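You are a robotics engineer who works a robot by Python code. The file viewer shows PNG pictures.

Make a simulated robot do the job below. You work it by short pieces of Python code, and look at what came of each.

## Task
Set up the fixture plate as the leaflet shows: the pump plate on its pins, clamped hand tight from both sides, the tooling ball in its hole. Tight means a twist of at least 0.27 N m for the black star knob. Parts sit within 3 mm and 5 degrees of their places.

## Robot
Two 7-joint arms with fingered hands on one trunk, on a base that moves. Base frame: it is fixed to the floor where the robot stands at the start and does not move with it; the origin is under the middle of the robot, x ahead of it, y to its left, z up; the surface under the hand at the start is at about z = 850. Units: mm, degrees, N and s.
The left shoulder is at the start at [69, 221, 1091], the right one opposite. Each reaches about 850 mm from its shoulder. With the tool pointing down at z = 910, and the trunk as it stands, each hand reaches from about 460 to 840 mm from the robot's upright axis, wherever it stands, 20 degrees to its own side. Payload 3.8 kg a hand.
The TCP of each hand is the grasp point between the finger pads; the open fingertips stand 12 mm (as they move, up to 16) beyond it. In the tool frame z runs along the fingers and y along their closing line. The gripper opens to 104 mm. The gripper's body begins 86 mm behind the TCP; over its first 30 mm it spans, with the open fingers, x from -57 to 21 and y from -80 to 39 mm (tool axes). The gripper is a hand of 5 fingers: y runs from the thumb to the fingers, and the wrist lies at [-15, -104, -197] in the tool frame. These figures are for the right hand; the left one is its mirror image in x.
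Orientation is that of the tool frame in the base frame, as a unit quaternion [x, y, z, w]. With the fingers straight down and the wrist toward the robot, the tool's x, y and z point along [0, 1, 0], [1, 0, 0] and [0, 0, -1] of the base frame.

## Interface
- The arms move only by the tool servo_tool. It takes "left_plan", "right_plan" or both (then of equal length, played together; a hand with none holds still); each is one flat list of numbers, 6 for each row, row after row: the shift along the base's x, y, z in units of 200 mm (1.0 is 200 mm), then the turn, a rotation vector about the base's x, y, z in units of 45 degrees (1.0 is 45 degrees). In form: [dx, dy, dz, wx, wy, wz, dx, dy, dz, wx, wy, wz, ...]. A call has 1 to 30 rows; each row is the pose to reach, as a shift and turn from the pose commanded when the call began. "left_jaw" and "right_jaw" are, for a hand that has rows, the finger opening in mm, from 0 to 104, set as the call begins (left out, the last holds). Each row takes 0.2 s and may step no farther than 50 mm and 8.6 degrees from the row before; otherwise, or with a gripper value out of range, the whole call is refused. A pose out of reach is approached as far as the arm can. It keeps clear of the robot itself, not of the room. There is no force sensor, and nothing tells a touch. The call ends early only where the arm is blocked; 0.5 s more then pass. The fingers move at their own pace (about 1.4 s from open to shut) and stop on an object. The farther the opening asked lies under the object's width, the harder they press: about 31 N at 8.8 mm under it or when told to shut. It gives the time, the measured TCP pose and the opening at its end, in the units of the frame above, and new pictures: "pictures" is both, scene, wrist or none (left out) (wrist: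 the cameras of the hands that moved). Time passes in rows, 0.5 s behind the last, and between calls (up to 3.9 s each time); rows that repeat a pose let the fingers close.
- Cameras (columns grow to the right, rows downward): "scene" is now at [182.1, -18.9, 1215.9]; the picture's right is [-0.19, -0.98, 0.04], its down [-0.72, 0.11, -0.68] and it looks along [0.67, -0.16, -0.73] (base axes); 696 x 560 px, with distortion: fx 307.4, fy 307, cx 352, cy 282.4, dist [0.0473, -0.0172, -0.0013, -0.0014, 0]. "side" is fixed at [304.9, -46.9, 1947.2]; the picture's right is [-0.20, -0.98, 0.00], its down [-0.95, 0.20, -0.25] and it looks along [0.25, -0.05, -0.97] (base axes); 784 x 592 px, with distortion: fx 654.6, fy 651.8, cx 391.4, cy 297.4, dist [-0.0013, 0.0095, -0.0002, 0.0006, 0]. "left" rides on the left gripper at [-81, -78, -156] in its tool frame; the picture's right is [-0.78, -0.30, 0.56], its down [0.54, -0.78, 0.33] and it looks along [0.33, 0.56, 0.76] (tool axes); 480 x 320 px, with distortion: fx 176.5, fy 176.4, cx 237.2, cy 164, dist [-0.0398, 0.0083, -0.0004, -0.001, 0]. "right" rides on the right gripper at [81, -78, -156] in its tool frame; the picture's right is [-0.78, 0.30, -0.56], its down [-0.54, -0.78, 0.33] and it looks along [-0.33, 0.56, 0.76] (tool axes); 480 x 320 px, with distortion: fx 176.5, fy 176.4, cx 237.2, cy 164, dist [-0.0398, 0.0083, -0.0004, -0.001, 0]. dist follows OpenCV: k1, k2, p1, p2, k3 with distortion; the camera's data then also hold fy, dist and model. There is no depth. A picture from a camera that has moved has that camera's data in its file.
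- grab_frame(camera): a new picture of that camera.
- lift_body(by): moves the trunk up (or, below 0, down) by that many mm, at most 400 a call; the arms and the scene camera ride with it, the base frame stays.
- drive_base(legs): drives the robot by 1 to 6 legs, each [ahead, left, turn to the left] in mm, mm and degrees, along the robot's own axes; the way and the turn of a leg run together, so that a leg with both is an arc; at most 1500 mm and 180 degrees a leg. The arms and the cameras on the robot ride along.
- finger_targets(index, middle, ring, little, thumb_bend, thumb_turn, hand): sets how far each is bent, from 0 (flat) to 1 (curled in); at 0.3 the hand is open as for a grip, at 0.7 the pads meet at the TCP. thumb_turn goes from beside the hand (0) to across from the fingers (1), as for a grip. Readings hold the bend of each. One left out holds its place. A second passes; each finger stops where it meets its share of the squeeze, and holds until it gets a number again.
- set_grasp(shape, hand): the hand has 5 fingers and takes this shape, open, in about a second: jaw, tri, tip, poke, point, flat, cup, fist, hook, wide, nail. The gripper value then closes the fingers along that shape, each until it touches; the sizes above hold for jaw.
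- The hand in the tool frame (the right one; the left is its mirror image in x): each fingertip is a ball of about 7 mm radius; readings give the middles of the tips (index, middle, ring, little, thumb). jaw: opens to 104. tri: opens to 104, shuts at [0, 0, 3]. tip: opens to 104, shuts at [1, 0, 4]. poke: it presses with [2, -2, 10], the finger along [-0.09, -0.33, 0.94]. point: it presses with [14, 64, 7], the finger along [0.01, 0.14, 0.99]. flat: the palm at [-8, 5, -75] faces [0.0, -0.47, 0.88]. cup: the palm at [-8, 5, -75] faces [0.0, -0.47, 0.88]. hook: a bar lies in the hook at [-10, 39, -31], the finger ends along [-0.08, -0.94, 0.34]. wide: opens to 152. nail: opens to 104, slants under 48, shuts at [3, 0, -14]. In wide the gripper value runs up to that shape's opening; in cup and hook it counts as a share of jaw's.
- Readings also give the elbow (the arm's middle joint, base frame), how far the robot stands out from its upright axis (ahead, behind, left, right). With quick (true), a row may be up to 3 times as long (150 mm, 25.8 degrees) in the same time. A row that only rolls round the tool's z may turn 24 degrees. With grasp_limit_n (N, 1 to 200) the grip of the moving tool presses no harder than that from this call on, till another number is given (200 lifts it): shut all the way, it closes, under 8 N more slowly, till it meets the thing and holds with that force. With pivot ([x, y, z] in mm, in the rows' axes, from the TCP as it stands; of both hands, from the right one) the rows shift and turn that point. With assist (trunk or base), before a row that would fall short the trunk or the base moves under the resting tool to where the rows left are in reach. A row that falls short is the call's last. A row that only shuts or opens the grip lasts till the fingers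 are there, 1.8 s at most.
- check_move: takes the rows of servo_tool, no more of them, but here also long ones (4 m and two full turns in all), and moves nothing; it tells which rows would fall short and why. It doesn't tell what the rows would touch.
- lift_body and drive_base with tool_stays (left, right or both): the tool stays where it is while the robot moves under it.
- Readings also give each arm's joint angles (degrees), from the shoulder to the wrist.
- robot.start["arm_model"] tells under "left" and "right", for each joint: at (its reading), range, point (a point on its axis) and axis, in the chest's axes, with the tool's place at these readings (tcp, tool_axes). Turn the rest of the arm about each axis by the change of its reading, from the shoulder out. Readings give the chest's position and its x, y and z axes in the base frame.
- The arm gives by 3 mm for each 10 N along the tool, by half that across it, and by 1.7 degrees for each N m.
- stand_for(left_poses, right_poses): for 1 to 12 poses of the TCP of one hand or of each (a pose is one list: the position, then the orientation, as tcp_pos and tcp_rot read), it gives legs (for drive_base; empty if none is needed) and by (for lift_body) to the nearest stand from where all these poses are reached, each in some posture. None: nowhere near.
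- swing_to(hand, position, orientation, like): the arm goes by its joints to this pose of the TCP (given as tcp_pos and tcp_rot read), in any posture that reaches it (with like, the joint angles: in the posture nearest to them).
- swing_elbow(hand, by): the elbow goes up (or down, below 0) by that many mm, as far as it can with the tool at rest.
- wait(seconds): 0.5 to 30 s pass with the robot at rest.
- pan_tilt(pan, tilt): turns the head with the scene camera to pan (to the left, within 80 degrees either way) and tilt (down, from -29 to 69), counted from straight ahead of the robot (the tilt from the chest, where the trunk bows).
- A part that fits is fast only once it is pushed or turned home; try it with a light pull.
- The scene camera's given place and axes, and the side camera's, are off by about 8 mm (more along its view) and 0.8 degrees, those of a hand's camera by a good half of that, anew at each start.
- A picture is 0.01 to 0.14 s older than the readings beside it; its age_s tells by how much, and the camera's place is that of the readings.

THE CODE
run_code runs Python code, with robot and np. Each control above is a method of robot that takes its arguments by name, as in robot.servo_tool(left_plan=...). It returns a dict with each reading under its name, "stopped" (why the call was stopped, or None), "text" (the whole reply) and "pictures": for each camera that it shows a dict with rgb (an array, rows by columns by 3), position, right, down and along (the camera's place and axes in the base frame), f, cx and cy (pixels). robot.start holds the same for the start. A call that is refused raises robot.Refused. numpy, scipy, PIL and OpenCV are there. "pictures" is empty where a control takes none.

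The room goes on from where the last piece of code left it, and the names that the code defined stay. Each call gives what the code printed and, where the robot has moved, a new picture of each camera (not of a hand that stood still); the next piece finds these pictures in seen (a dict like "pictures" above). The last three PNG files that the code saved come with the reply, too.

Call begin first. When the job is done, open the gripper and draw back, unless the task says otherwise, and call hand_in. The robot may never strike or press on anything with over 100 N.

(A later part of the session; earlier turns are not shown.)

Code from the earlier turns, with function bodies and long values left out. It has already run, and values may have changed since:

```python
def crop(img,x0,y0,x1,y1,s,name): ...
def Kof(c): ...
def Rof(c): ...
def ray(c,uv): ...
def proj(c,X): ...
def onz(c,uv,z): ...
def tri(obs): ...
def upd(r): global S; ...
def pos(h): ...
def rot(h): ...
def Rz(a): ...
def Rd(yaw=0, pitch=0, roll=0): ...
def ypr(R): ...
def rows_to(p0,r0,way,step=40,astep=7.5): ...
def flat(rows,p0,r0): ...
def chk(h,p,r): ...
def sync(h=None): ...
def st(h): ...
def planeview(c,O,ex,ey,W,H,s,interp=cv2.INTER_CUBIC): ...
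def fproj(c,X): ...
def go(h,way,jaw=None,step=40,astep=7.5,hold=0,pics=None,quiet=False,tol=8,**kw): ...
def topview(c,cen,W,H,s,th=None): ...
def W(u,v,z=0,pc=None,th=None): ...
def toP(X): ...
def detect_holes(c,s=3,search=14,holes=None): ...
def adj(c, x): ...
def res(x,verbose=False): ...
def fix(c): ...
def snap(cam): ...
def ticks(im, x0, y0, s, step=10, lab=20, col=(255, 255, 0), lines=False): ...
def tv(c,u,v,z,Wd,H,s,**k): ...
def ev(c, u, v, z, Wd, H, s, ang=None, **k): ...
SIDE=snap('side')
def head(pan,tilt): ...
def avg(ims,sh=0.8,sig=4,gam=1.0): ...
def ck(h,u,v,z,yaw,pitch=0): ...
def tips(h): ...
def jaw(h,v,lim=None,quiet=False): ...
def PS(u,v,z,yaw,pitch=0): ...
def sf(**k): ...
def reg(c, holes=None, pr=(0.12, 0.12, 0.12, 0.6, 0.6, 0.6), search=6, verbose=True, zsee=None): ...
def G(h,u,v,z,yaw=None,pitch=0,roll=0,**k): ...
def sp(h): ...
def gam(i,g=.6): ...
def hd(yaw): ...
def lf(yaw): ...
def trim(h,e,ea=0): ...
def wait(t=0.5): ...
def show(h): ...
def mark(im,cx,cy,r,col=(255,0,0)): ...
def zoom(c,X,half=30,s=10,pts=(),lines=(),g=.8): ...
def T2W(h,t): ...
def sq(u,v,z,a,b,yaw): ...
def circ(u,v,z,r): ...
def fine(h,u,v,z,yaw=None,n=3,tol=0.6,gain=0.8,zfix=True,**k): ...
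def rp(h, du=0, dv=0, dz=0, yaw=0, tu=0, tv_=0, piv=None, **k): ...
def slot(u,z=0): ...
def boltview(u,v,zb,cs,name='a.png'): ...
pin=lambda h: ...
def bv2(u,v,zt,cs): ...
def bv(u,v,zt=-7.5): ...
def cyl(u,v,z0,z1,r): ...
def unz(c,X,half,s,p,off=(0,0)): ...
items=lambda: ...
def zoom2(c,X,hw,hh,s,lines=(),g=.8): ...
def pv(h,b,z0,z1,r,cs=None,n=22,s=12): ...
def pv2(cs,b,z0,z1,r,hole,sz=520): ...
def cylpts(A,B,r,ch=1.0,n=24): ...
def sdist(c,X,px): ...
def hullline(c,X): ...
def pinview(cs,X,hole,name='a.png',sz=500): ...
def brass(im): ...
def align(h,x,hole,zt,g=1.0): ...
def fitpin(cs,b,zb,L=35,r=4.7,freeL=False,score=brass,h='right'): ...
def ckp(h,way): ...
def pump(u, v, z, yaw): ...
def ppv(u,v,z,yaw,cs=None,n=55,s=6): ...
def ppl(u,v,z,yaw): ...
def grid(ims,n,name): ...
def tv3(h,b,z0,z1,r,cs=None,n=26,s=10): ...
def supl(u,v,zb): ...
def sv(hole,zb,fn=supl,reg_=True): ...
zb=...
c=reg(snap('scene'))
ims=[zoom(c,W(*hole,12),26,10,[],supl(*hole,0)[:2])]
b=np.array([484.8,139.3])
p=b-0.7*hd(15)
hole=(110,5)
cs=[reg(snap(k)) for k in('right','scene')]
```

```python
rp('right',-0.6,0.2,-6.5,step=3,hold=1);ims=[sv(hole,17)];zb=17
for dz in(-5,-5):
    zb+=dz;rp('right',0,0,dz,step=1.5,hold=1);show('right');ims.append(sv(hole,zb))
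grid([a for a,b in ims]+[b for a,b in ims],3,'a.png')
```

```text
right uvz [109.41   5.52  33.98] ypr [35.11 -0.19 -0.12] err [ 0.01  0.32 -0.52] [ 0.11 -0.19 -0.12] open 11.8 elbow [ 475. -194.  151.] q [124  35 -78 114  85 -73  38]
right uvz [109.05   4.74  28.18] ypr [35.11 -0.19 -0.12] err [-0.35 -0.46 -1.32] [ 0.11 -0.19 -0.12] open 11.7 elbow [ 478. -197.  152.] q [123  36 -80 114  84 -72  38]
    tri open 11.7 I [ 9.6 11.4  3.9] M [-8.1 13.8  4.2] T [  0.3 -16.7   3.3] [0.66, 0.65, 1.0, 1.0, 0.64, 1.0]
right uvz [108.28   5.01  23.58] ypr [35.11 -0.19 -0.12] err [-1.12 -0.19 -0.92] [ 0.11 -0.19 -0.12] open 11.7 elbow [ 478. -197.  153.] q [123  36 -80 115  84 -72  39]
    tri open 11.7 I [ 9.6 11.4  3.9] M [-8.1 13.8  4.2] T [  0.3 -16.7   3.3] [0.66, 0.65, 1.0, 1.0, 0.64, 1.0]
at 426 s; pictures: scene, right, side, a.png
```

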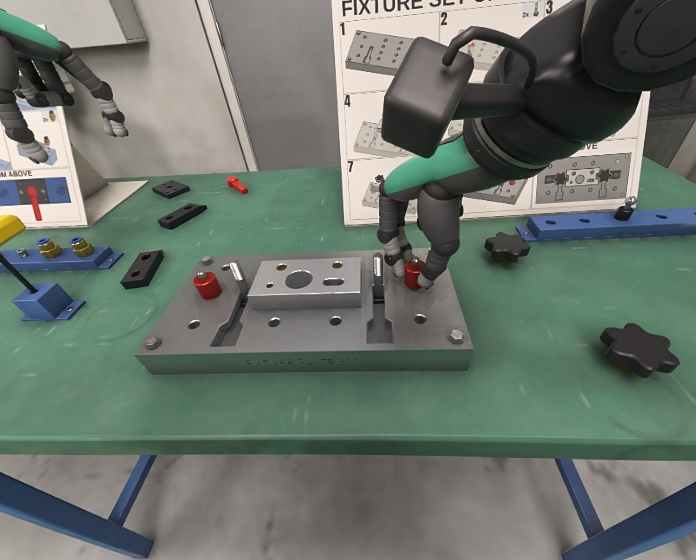

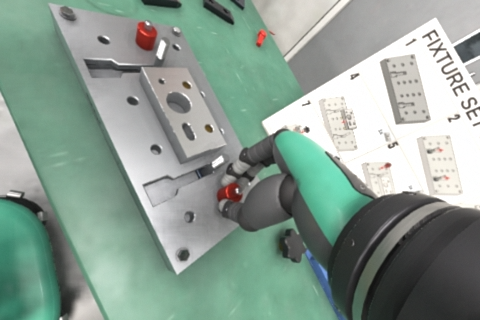

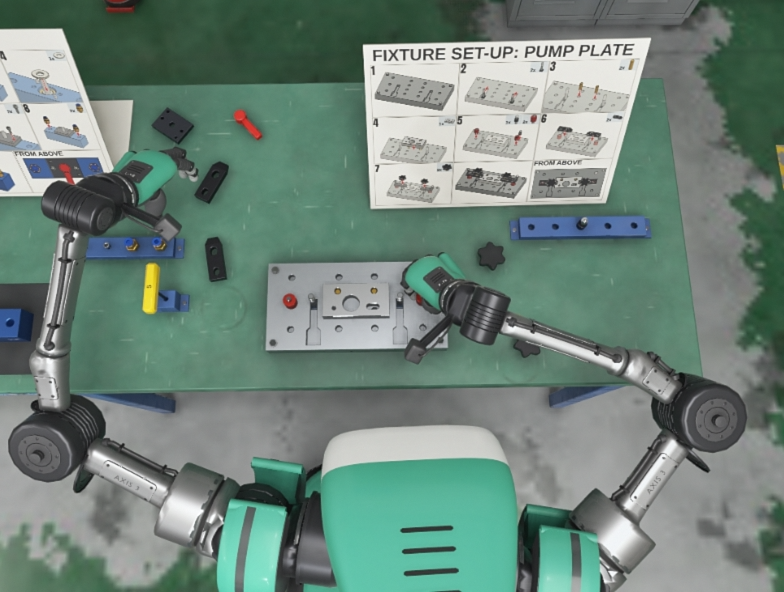

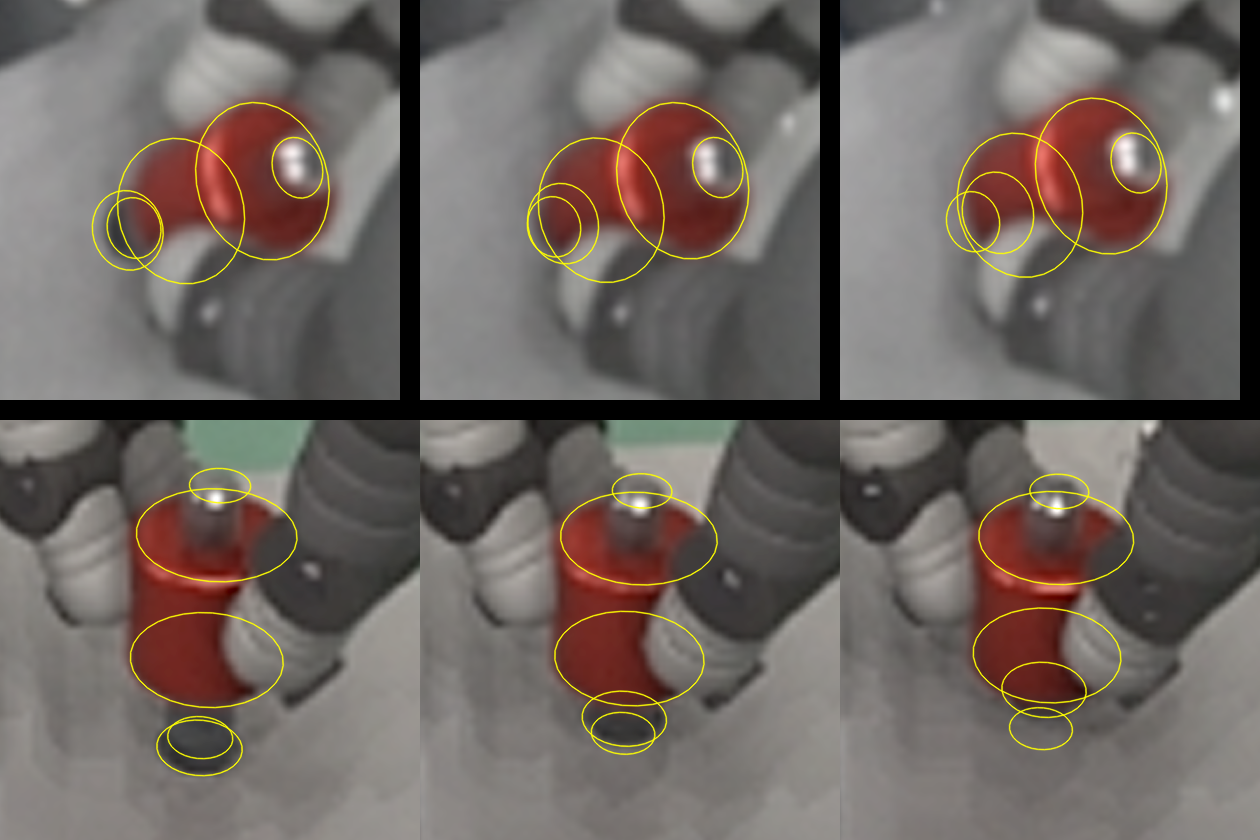

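```python
rp('right',0.4,0,-6.3,step=1.5,hold=1);show('right')
jaw('right',38);wait(0.5)
rp('right',0,0,85,step=12)
G('right',260,60,110,25,step=35,jaw=34)
c=reg(snap('scene'));ims=[zoom(c,W(*hole,12),26,10,[],supl(*hole,0)[:2])]
trim('right',[-0.3,0.1,-0.6])
b=np.array([391.2,139.4]);p=b-1.2*hd(15)
G('right',*p,100,15,step=40)
upd(robot.pan_tilt(pan=-8,tilt=15))
G('right',*p,50,15,step=20)
G('right',*p,2,15,step=8,hold=1)
def balll(u,v,zb): return cyl(u,v,zb,zb+13,7.7)+[circ(u,v,zb+26.5,6)]
tp=[(T2W('right',tips('right')[i]),7) for i in(0,1,4)]
grid(ims+[zoom(snap(k),W(*b,2),22,12,tp,balll(*b,-12)) for k in('right','scene')],3,'a.png');show('right')
```

```text
right uvz [109.47   5.74  19.38] ypr [35.11 -0.03 -0.16] err [-0.33  0.54  1.18] [ 0.11 -0.03 -0.16] open 11.7 elbow [ 479. -197.  146.] q [122  36 -80 115  83 -71  39]
    tri open 11.7 I [ 9.4 11.7  4.5] M [-8.1 12.7  4.1] T [  0.3 -16.7   3.3] [0.66, 0.65, 1.0, 1.0, 0.64, 1.0]
tri 38 -> 37.7 [[9.1, 26.1, 4.6], [-9.5, 26.3, 4.2], [-24.7, -8.4, -57.2], [-36.7, -8.0, -62.9], [0.1, -27.0, 2.7]] [0.55, 0.56, 0.96, 0.97, 0.56, 1.0] {} None
right uvz [109.57   4.13 102.98] ypr [35.11 -0.03 -0.16] err [-0.23 -1.07 -0.22] [ 0.11 -0.03 -0.16] open 37.7 elbow [ 464. -194.  183.] q [130  32 -74 107  92 -79  35]
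right uvz [260.12  60.72 109.48] ypr [25.31 -0.05  0.25] err [ 0.12  0.72 -0.52] [ 0.31 -0.05  0.25] open 35.4 elbow [ 517. -242.  153.] q [125  47 -71 100  92 -82  21]
reg scene 7 rms 0.13 plate seen off by [-0.21 -0.1 ] cam shift [ 0.26 -0.21  0.08]
right uvz [390.86 136.18  99.08] ypr [14.98 -0.16  0.01] err [-0.65 -2.06 -0.92] [-0.02 -0.16  0.01] open 35.4 elbow [ 519. -242.  151.] q [124  48 -75  78  89 -79   7]
right uvz [392.57 137.93  50.78] ypr [14.98 -0.16  0.01] err [ 1.06 -0.31  0.78] [-0.02 -0.16  0.01] open 35.4 elbow [ 532. -249.  133.] q [119  51 -76  83  87 -74   9]
right uvz [391.02 138.05   1.68] ypr [14.98 -0.08 -0.08] err [-0.49 -0.2  -0.32] [-0.02 -0.08 -0.08] open 35.4 elbow [ 539. -258.  116.] q [116  54 -80  87  86 -68  10]
    tri open 35.4 I [ 9.6 24.7  3.5] M [-9.2 24.4  3.7] T [ -0.1 -24.7   3.5] [0.57, 0.57, 0.95, 0.96, 0.56, 1.0]
at 439 s; pictures: scene, right, side, a.png
```

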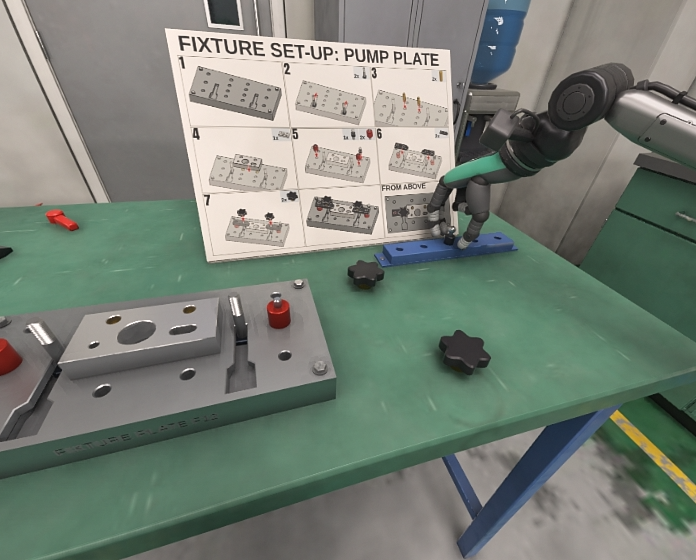

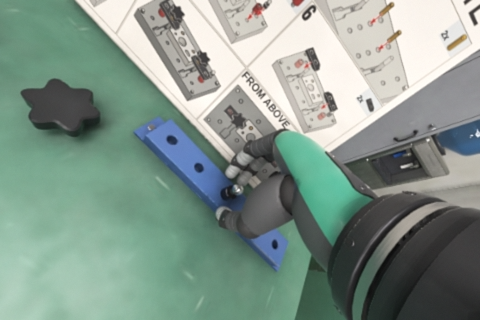

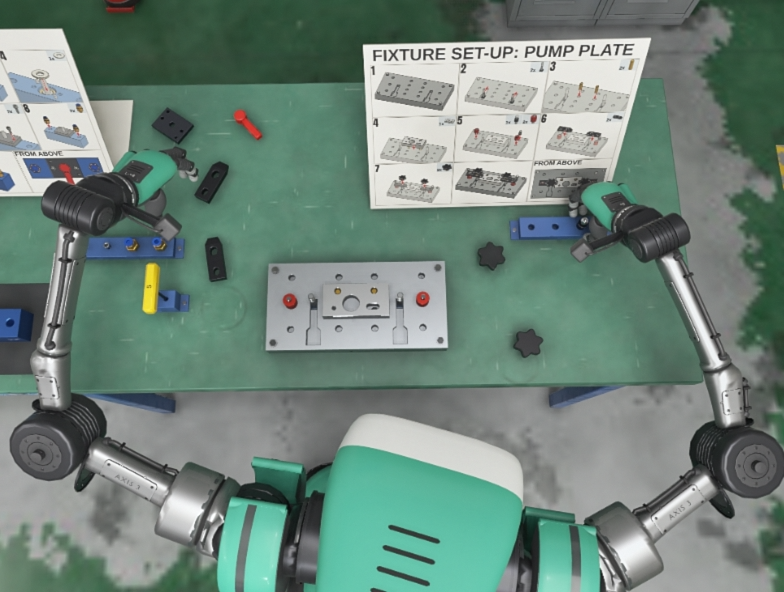

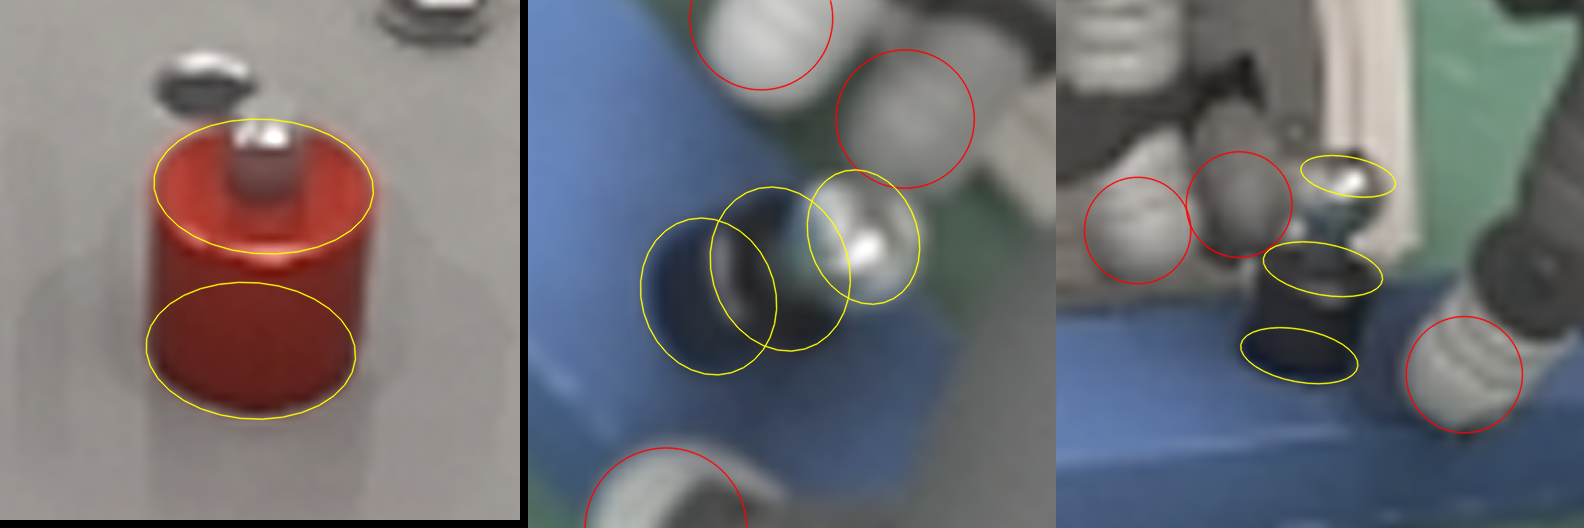

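```python
rp('right',-0.5,0.2,-1.0,hold=1)
jaw('right',0,lim=6);jaw('right',0,lim=10)
def balll(u,v,zb): return cyl(u,v,zb,zb+12.5,7.7)+[circ(u,v,zb+24.5,6),circ(u,v,zb-15,4.7)]
b=np.array([390.8,139.5])
ims=[zoom(snap(k),W(*b,0),22,9,[],balll(*b,-12)) for k in('right','scene')]
rp('right',0,0,8,step=2);rp('right',0,0,18,step=3);show('right')
ims+=[zoom(snap(k),W(*b,22),22,9,[],balll(*b,14)) for k in('right','scene')]
grid(ims,4,'a.png')
```

```text
right uvz [391.99 138.84   1.98] ypr [14.98 -0.16  0.01] err [0.98 0.4  0.98] [-0.02 -0.16  0.01] open 35.4 elbow [ 539. -258.  116.] q [116  54 -80  87  86 -68  10]
tri 0 -> 10.9 [[9.2, 10.8, 4.6], [-8.8, 8.7, 4.3], [-25.3, -6.8, -57.8], [-36.5, -7.2, -64.5], [-0.2, -14.0, 1.9]] [0.67, 0.69, 0.97, 0.98, 0.64, 1.0] {} None
tri 0 -> 9.0 [[9.2, 10.8, 4.6], [-8.8, 8.7, 4.3], [-24.8, -6.3, -63.1], [-36.0, -7.0, -68.2], [0.2, -13.3, 3.1]] [0.67, 0.68, 1.0, 1.0, 0.65, 1.0] {} None
right uvz [391.32 139.73   9.48] ypr [14.98 -0.08 -0.08] err [0.31 1.29 0.48] [-0.02 -0.08 -0.08] open 9.0 elbow [ 536. -257.  121.] q [117  53 -79  86  86 -69  10]
right uvz [392.05 138.54  26.88] ypr [14.98 -0.08 -0.08] err [ 1.04  0.1  -0.12] [-0.02 -0.08 -0.08] open 8.4 elbow [ 534. -254.  122.] q [118  52 -78  85  87 -71  10]
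    tri open 8.4 I [ 9.2 10.8  4.6] M [-9.7  7.8  4.3] T [  0.1 -13.3   3. ] [0.67, 0.69, 1.0, 1.0, 0.66, 1.0]
at 445 s; pictures: scene, right, side, a.png
```

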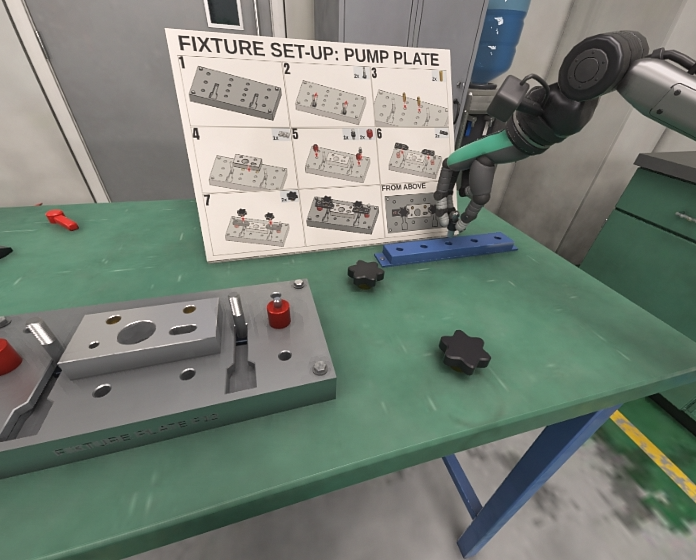

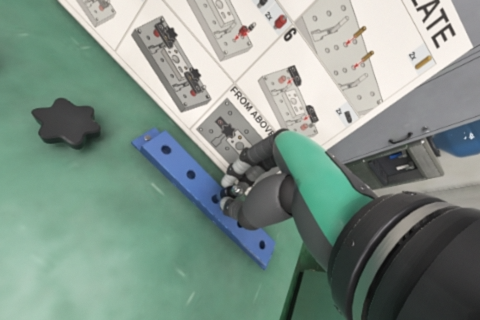

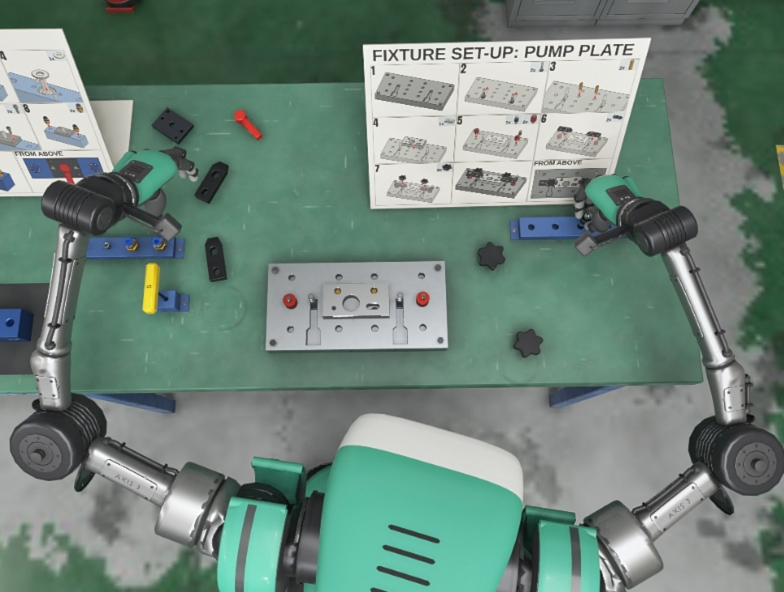

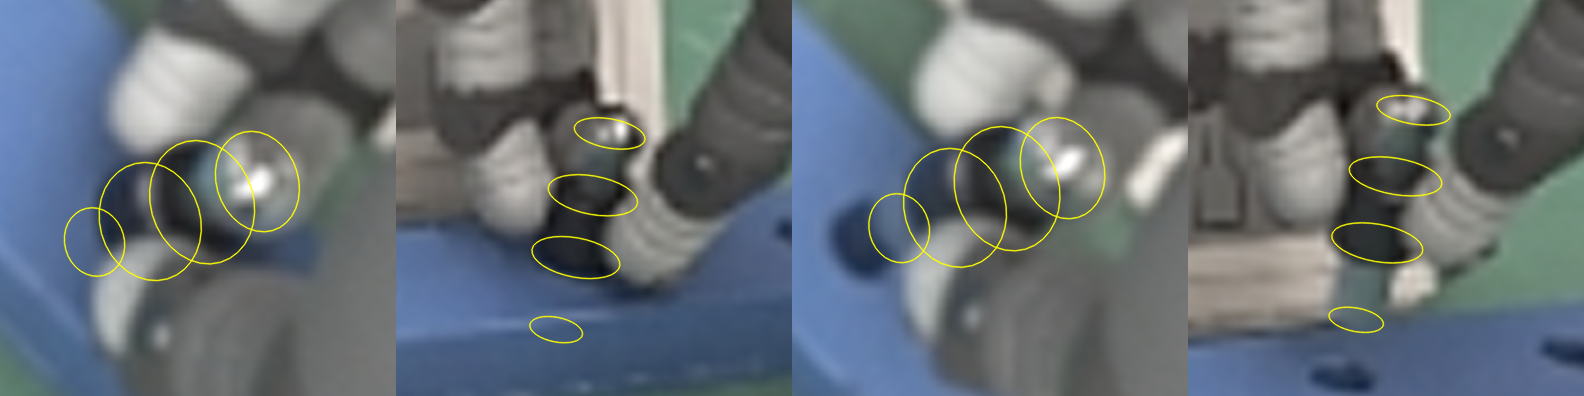

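```python
G('right',380,110,100,15,step=20)
upd(robot.pan_tilt(pan=10,tilt=15))
hole=(110,50)
G('right',200,60,100,45,step=35)
G('right',110,50,80,65,step=30)
G('right',110,50,36,65,step=10,hold=1);show('right')
cs=[reg(snap(k)) for k in('right','scene')]
grid([zoom(c,W(*hole,22),n,s,[],balll(*hole,23)+[circ(*hole,0,6.2)]) for c,n,s in zip(cs,(26,32),(13,11))],2,'a.png')
for c in cs: print(toP(c['position']))
```

```text
right uvz [379.94 109.21 100.18] ypr [14.98 -0.01 -0.16] err [-0.06 -0.79  0.18] [-0.02 -0.01 -0.16] open 8.1 elbow [ 533. -259.  150.] q [126  52 -76  86  90 -80  12]
right uvz [199.39  59.62 100.78] ypr [45.17 -0.2  -0.11] err [-0.61 -0.38  0.78] [ 0.17 -0.2  -0.11] open 9.9 elbow [ 497. -213.  156.] q [125  40 -73  96 100 -78   5]
right uvz [109.99  49.69  79.98] ypr [65.23 -0.18  0.18] err [-0.01 -0.31 -0.02] [ 0.23 -0.18  0.18] open 9.0 elbow [ 445. -171.  145.] q [121  28 -72  90 105 -76  -8]
right uvz [109.5   49.59  35.28] ypr [65.08 -0.07  0.22] err [-0.5  -0.41 -0.72] [ 0.08 -0.07  0.22] open 9.9 elbow [ 456. -172.  125.] q [117  30 -73  94 102 -72  -8]
    tri open 9.9 I [ 8.9 10.4  3.2] M [-8.3  7.4  3.7] T [  1.2 -13.9   2. ] [0.68, 0.69, 1.0, 1.0, 0.65, 1.0]
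reg right 8 rms 0.09 plate seen off by [0.31 0.56] cam shift [-0.25  0.68 -0.14]
reg scene 6 rms 0.08 plate seen off by [ 0.13 -0.19] cam shift [ 0.41  0.03 -0.2 ]
[150.87 -54.69 198.43]
[  74.36 -231.08  223.49]
at 452 s; pictures: scene, right, side, a.png
```

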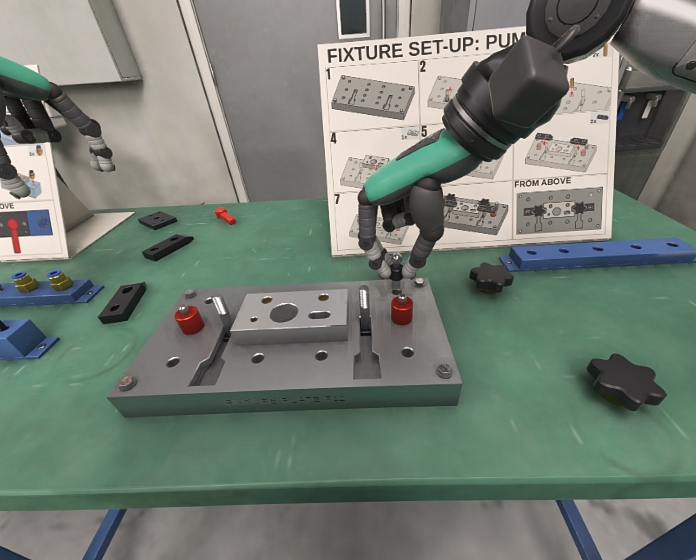

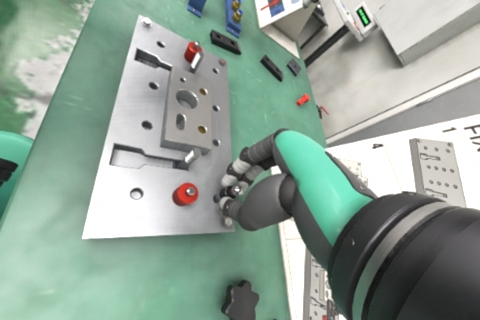

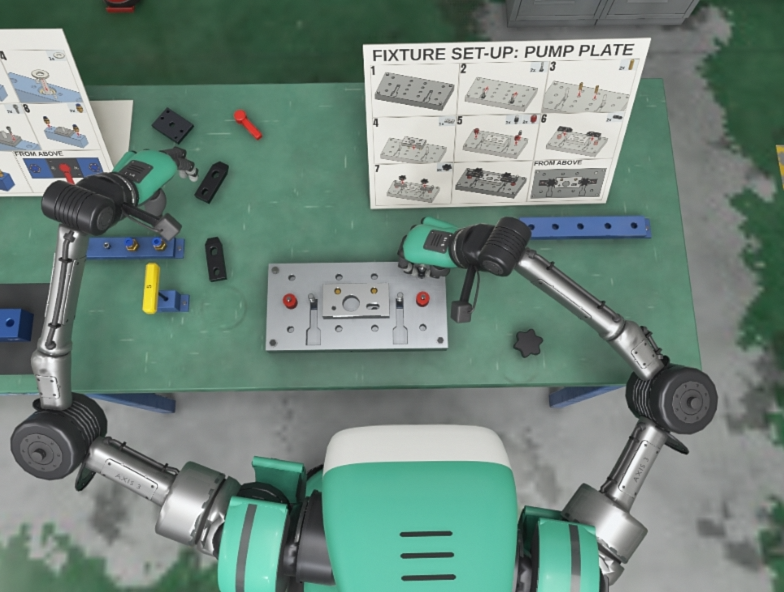

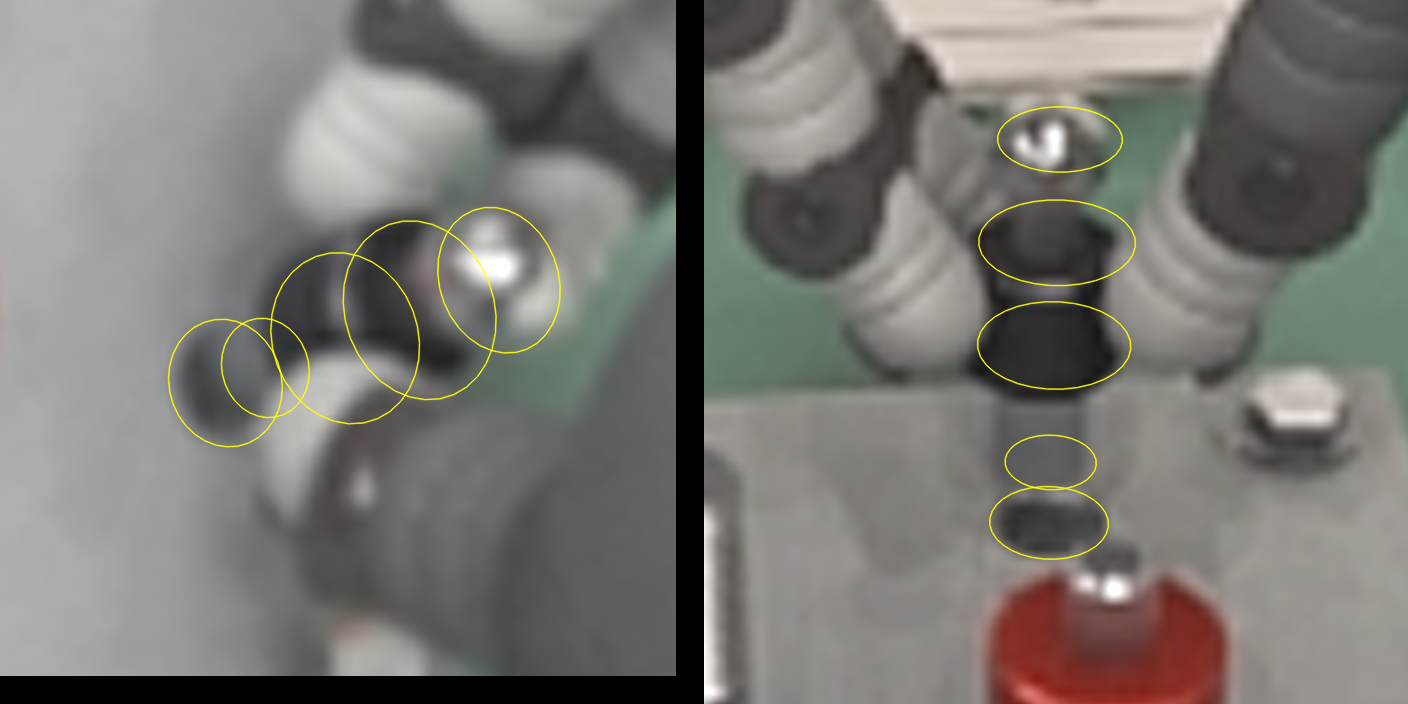

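```python
rp('right',1.1,0.6,-6.3,step=3,hold=1);ims=[sv(hole,16,balll)];zb=16
for dz in(-5,-5):
    zb+=dz;rp('right',0,0,dz,step=1.5,hold=1);show('right');ims.append(sv(hole,zb,balll))
grid([a for a,b in ims]+[b for a,b in ims],3,'a.png')
```

```text
right uvz [113.37  50.63  30.68] ypr [65.08 -0.14  0.07] err [2.27 0.03 0.98] [ 0.08 -0.14  0.07] open 9.9 elbow [ 455. -176.  121.] q [116  30 -73  95 101 -72  -8]
right uvz [111.54  50.08  25.68] ypr [65.08 -0.14  0.07] err [ 0.44 -0.52  0.98] [ 0.08 -0.14  0.07] open 8.1 elbow [ 457. -176.  118.] q [116  30 -74  95 101 -72  -8]
    tri open 8.1 I [ 9.4 10.6  4. ] M [-8.5  9.6  4.2] T [ -0.4 -13.1   2.7] [0.67, 0.69, 1.0, 1.0, 0.66, 1.0]
right uvz [110.57  50.91  19.78] ypr [65.08 -0.14  0.07] err [-0.53  0.31  0.08] [ 0.08 -0.14  0.07] open 8.8 elbow [ 459. -175.  119.] q [116  31 -75  96 101 -70  -8]
    tri open 8.8 I [ 9.4 10.6  4. ] M [-9.   8.3  4.5] T [ -0.4 -13.1   2.7] [0.67, 0.69, 1.0, 1.0, 0.66, 1.0]
at 456 s; pictures: scene, right, side, a.png
```

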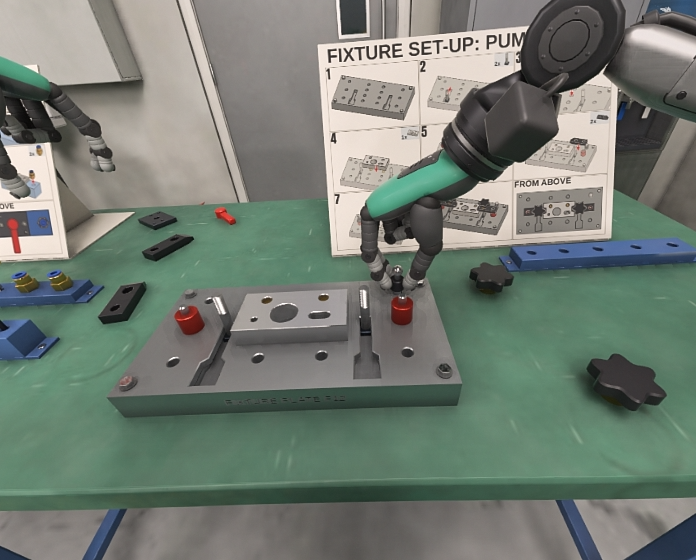

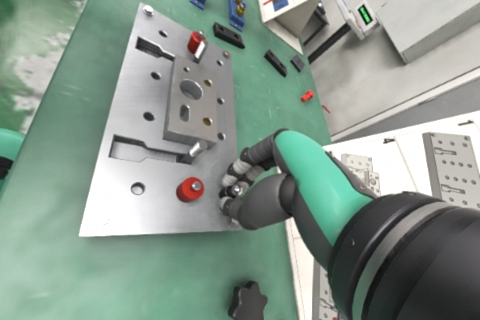

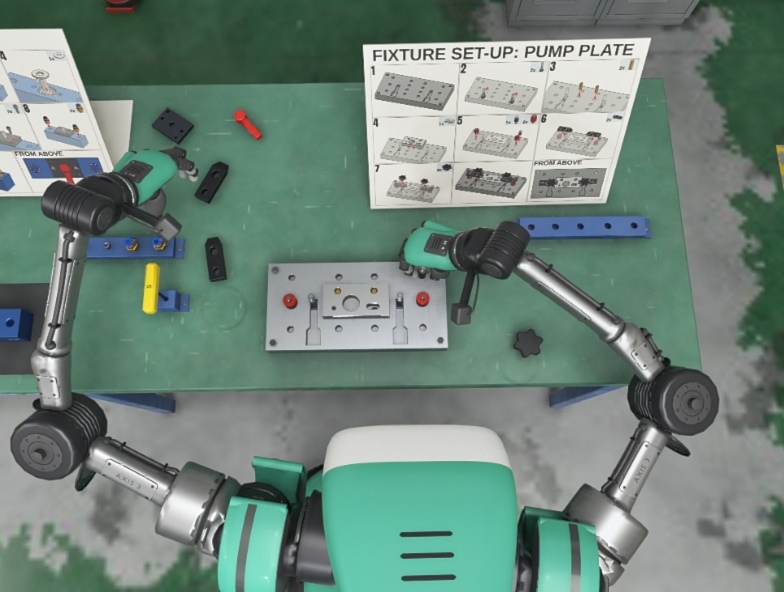

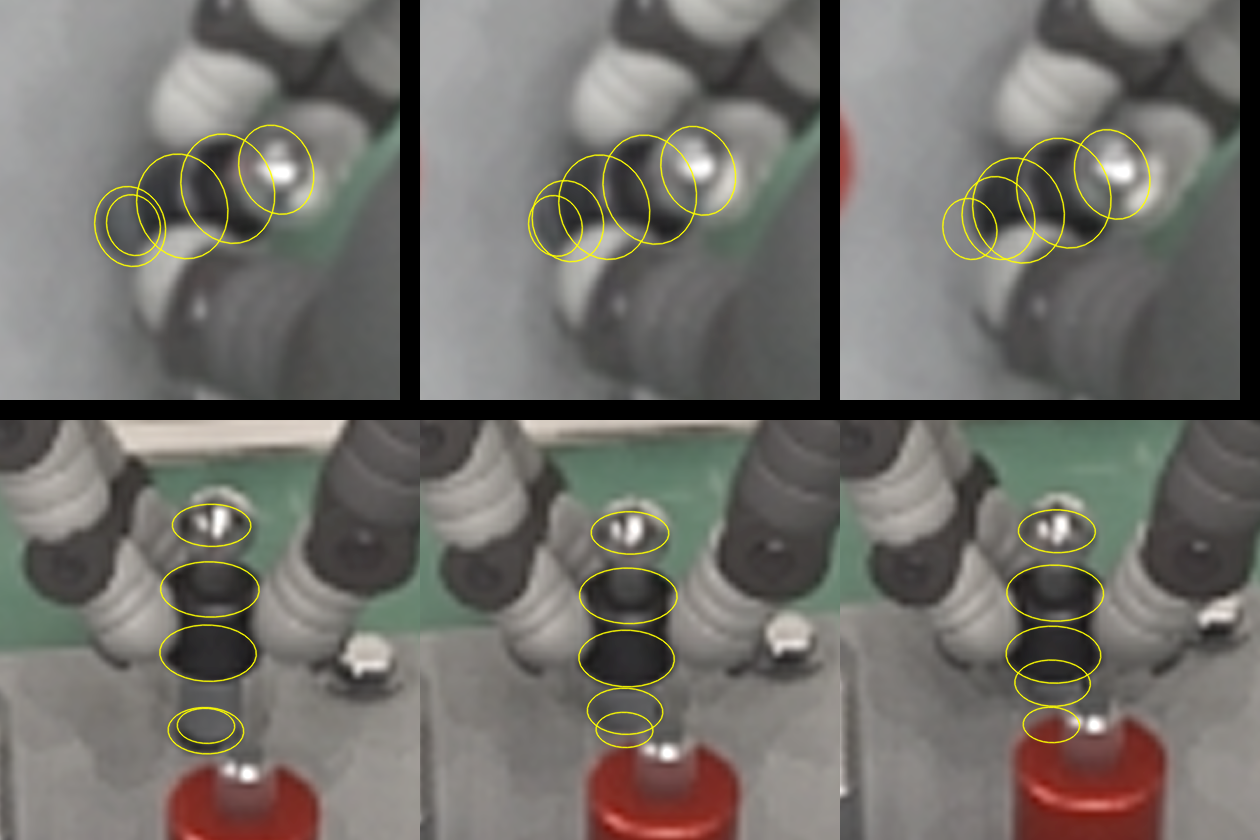

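```python
rp('right',0,0,-5.4,step=1.5,hold=1);show('right')
jaw('right',32);wait(0.5)
rp('right',0,0,85,step=12)
G('right',230,70,100,50,step=35)
cs=[reg(snap(k)) for k in('right','scene')]
grid([zoom(c,W(*hole,12),n,s,[],balll(*hole,0)[:3]) for c,n,s in zip(cs,(20,24),(10,8))],2,'a.png')
G('left',-290,110,130,-30,jaw=50)
CL=[snap('left'),snap('side'),head(35,15)]
G('left',-170,100,110,0)
CL.append(snap('left'))
grid([gam(tv(k,-247,90,-18,70,110,6),.5) for k in (CL[0],CL[2],SIDE)]+[gam(tv(k,-258,232,-18,90,110,6),.5) for k in (CL[0],CL[2],SIDE)],3,'b.png')
```

```text
right uvz [111.41  50.26  15.18] ypr [65.08 -0.14  0.07] err [ 0.31 -0.34  0.88] [ 0.08 -0.14  0.07] open 7.9 elbow [ 459. -175.  117.] q [115  31 -75  96 101 -70  -8]
    tri open 7.9 I [ 9.4 10.6  4. ] M [-9.6  9.   4. ] T [ -0.4 -13.1   2.7] [0.67, 0.69, 1.0, 1.0, 0.66, 1.0]
tri 32 -> 31.1 [[9.0, 22.4, 3.8], [-9.6, 22.9, 3.9], [-24.8, -6.7, -56.3], [-36.0, -7.3, -63.5], [0.7, -23.8, 2.9]] [0.58, 0.57, 0.95, 0.97, 0.58, 1.0] {} None
right uvz [110.66  50.42  99.78] ypr [65.08 -0.14  0.07] err [-0.44 -0.18  0.48] [ 0.08 -0.14  0.07] open 31.1 elbow [ 440. -172.  153.] q [123  27 -70  88 106 -78  -9]
right uvz [231.02  70.53  99.78] ypr [50.2   0.16  0.2 ] err [ 1.02  0.53 -0.22] [0.2  0.16 0.2 ] open 31.1 elbow [ 500. -216.  144.] q [122  42 -70  91 104 -80  -6]
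reg right 8 rms 0.08 plate seen off by [-0.18  0.44] cam shift [-0.45 -0.58  0.19]
reg scene 7 rms 0.13 plate seen off by [-0.05 -0.16] cam shift [-0.08 -0.07  0.03]
left uvz [-289.88  111.21  128.98] ypr [-29.95   0.19   0.42] err [ 0.12  1.21 -1.02] [0.05 0.19 0.42] open 47.9 elbow [-415. -232.  132.] q [142  80 -84  88 101 -89  -9]
left uvz [-169.54   99.37  109.98] ypr [0.06 0.16 0.01] err [ 0.46 -0.63 -0.02] [0.06 0.16 0.01] open 48.4 elbow [-395. -202.  146.] q [139  73 -84 110  82 -93  45]
at 466 s; pictures: scene, right, left, side, a.png, b.png
```

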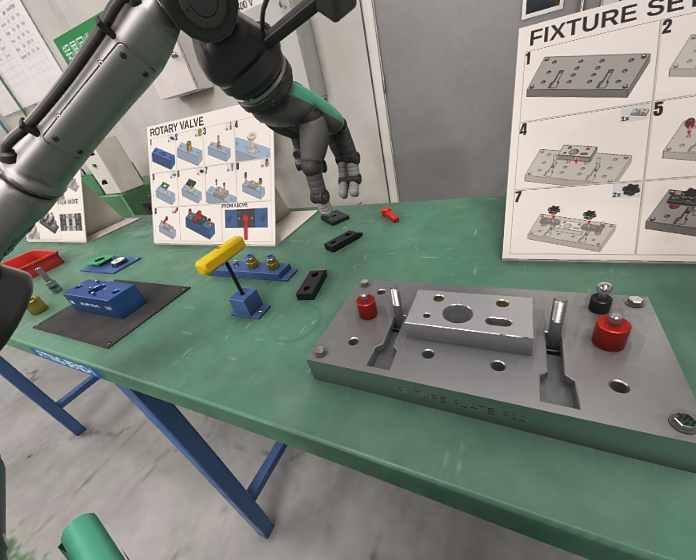

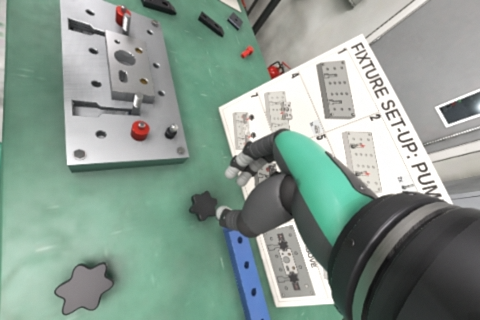

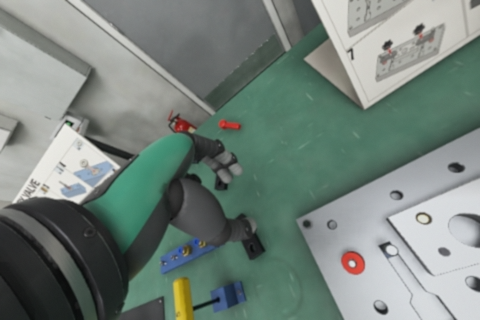

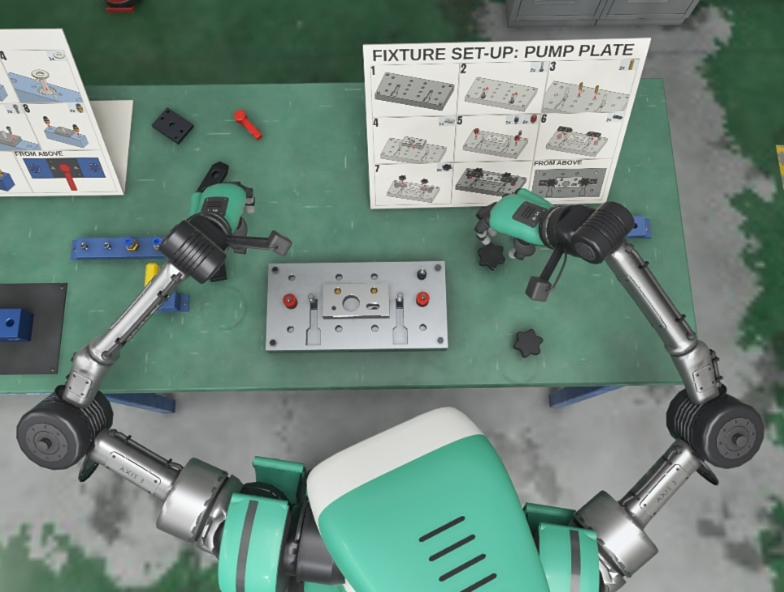

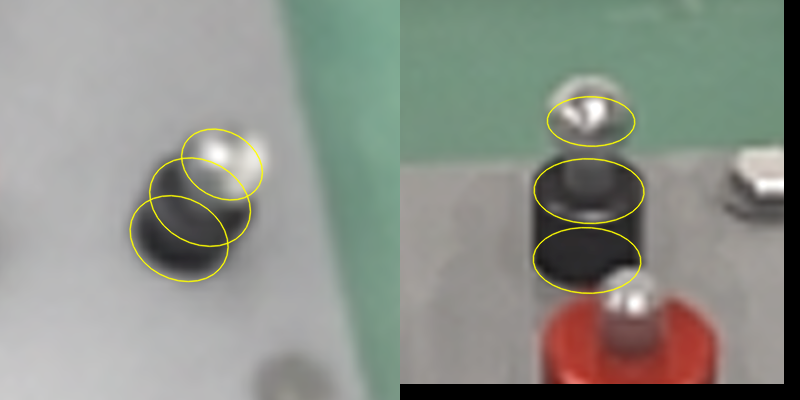

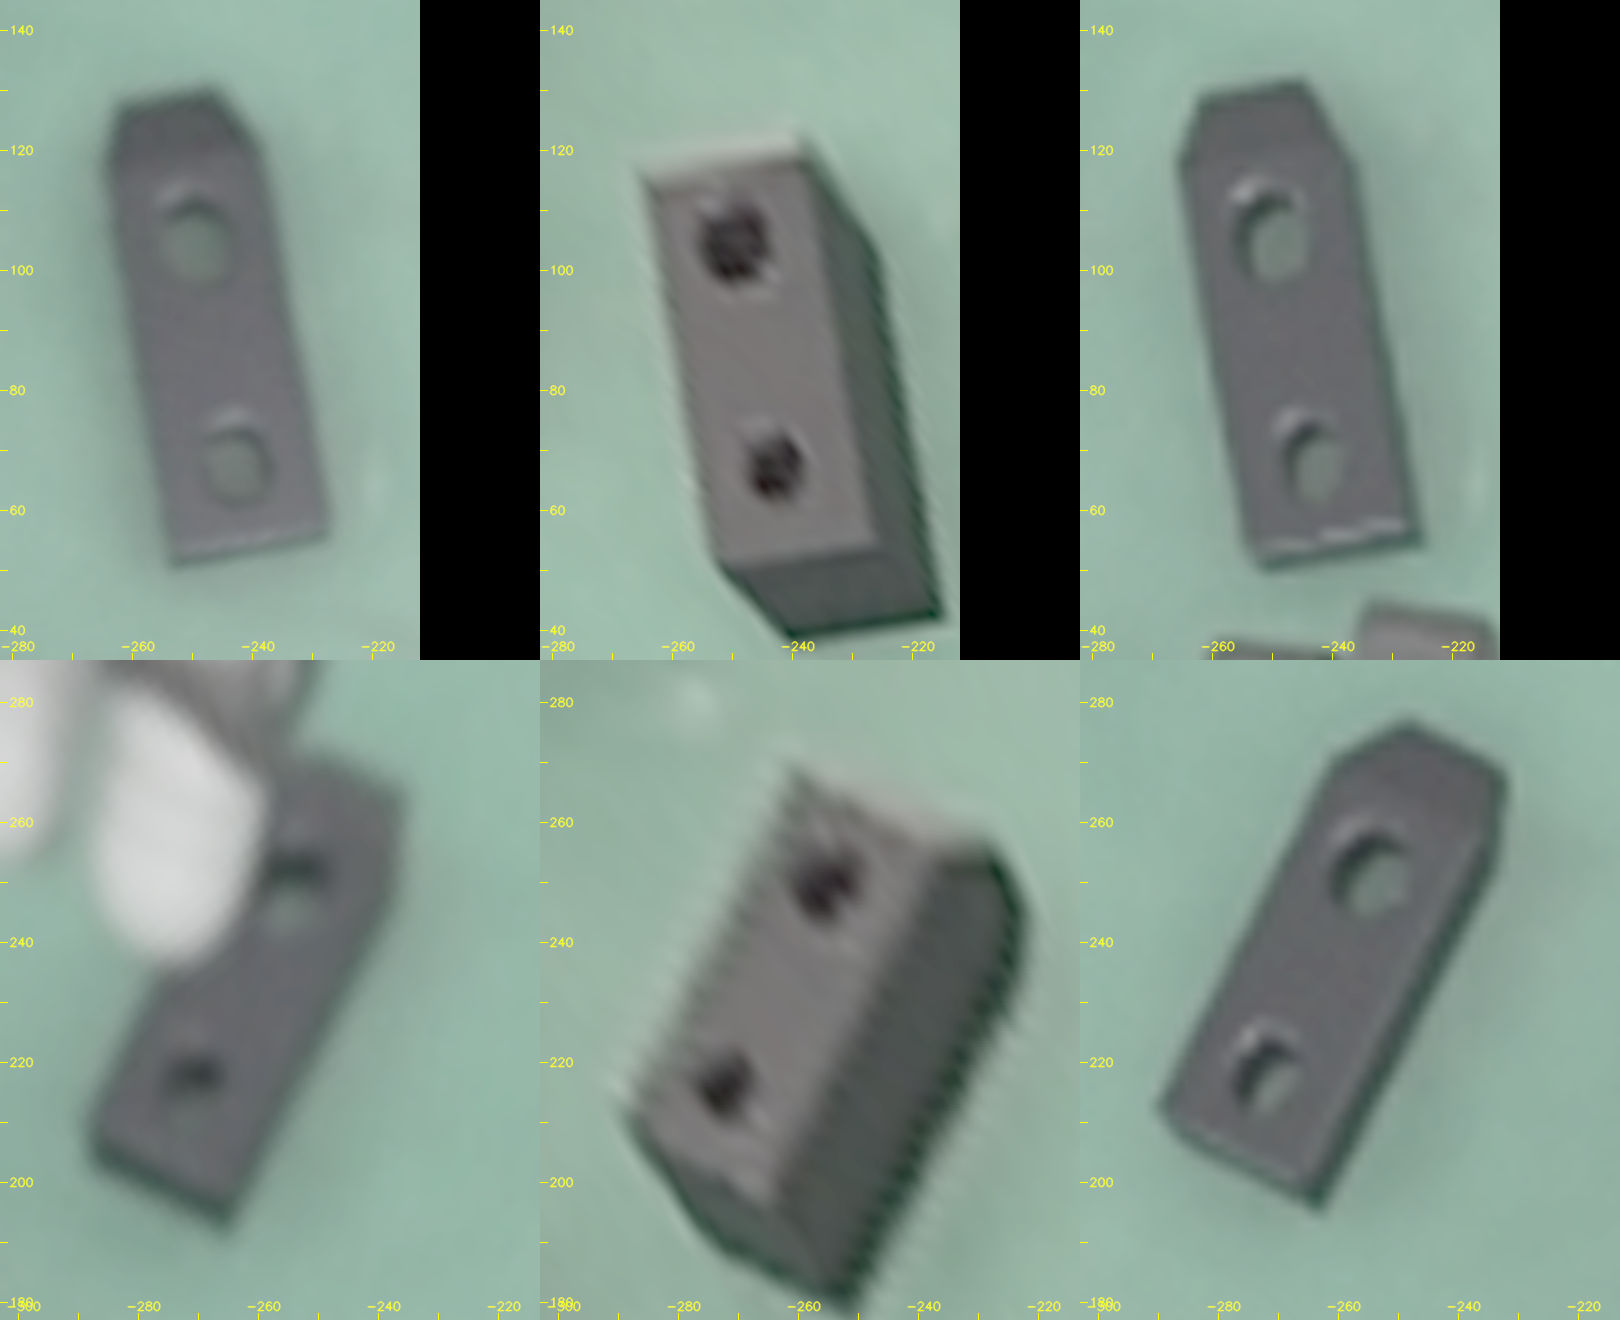

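```python
def clampl(u,v,z,yaw,bottom=True):
    # (u,v): bolt hole; z: top face; yaw: direction of the nose
    def T(q,zz):
        q=np.atleast_2d(np.array(q,float));w=np.array([u,v])+q[:,:1]*hd(yaw)+q[:,1:]*lf(yaw);return W(w[:,0],w[:,1],zz)
    o=[(-53,13.3),(13,13.3),(25,8.5),(25,-8.5),(13,-13.3),(-53,-13.3),(-53,13.3)]
    s_=np.array([u,v])-38*hd(yaw)
    return [T([(-53,13.3),(13,13.3),(13,-13.3),(-53,-13.3),(-53,13.3)],z),circ(u,v,z,7),circ(*s_,z,6)]+([T(o,z-12)] if bottom else [])
cB=np.array([-254.8,253]);yB=-26.8
g=cB-16*hd(yB)
G('left',-230,200,110,30)
G('left',*g,80,yB+90)
G('left',*g,10,yB+90,step=15,hold=1)
def cv_(c0,z,yaw,cs=None,h='left',n=(42,42),s=(8,8),tp=True):
    cs=cs or [snap(h),snap('scene')];m=np.array(c0)-14*hd(yaw)
    return [zoom(c,W(*m,z-3),nn,ss,[(T2W(h,tips(h)[i]),7) for i in(0,1,4)] if tp else [],clampl(*c0,z,yaw),g=.6) for c,nn,ss in zip(cs,n,s)]
grid(cv_(cB,-19.5,yB),2,'a.png')
```

```text
left uvz [-230.72  200.02  110.08] ypr [29.99 -0.    0.  ] err [-0.72  0.02  0.08] [-0.01  0.    0.  ] open 48.4 elbow [-351. -155.  177.] q [140  59 -93  85  70 -95  59]
left uvz [-261.52  237.9    78.78] ypr [63.31 -0.11 -0.04] err [ 0.49 -0.82 -1.22] [ 0.11 -0.11 -0.04] open 48.4 elbow [-297. -115.  186.] q [ 137   46 -100   65   64 -103   82]
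left uvz [-261.74  239.08    8.48] ypr [63.27 -0.04  0.11] err [ 0.27  0.36 -1.52] [ 0.07 -0.04  0.11] open 48.4 elbow [-313. -114.  151.] q [130  51 -99  72  62 -99  88]
at 470 s; pictures: scene, left, side, a.png
```

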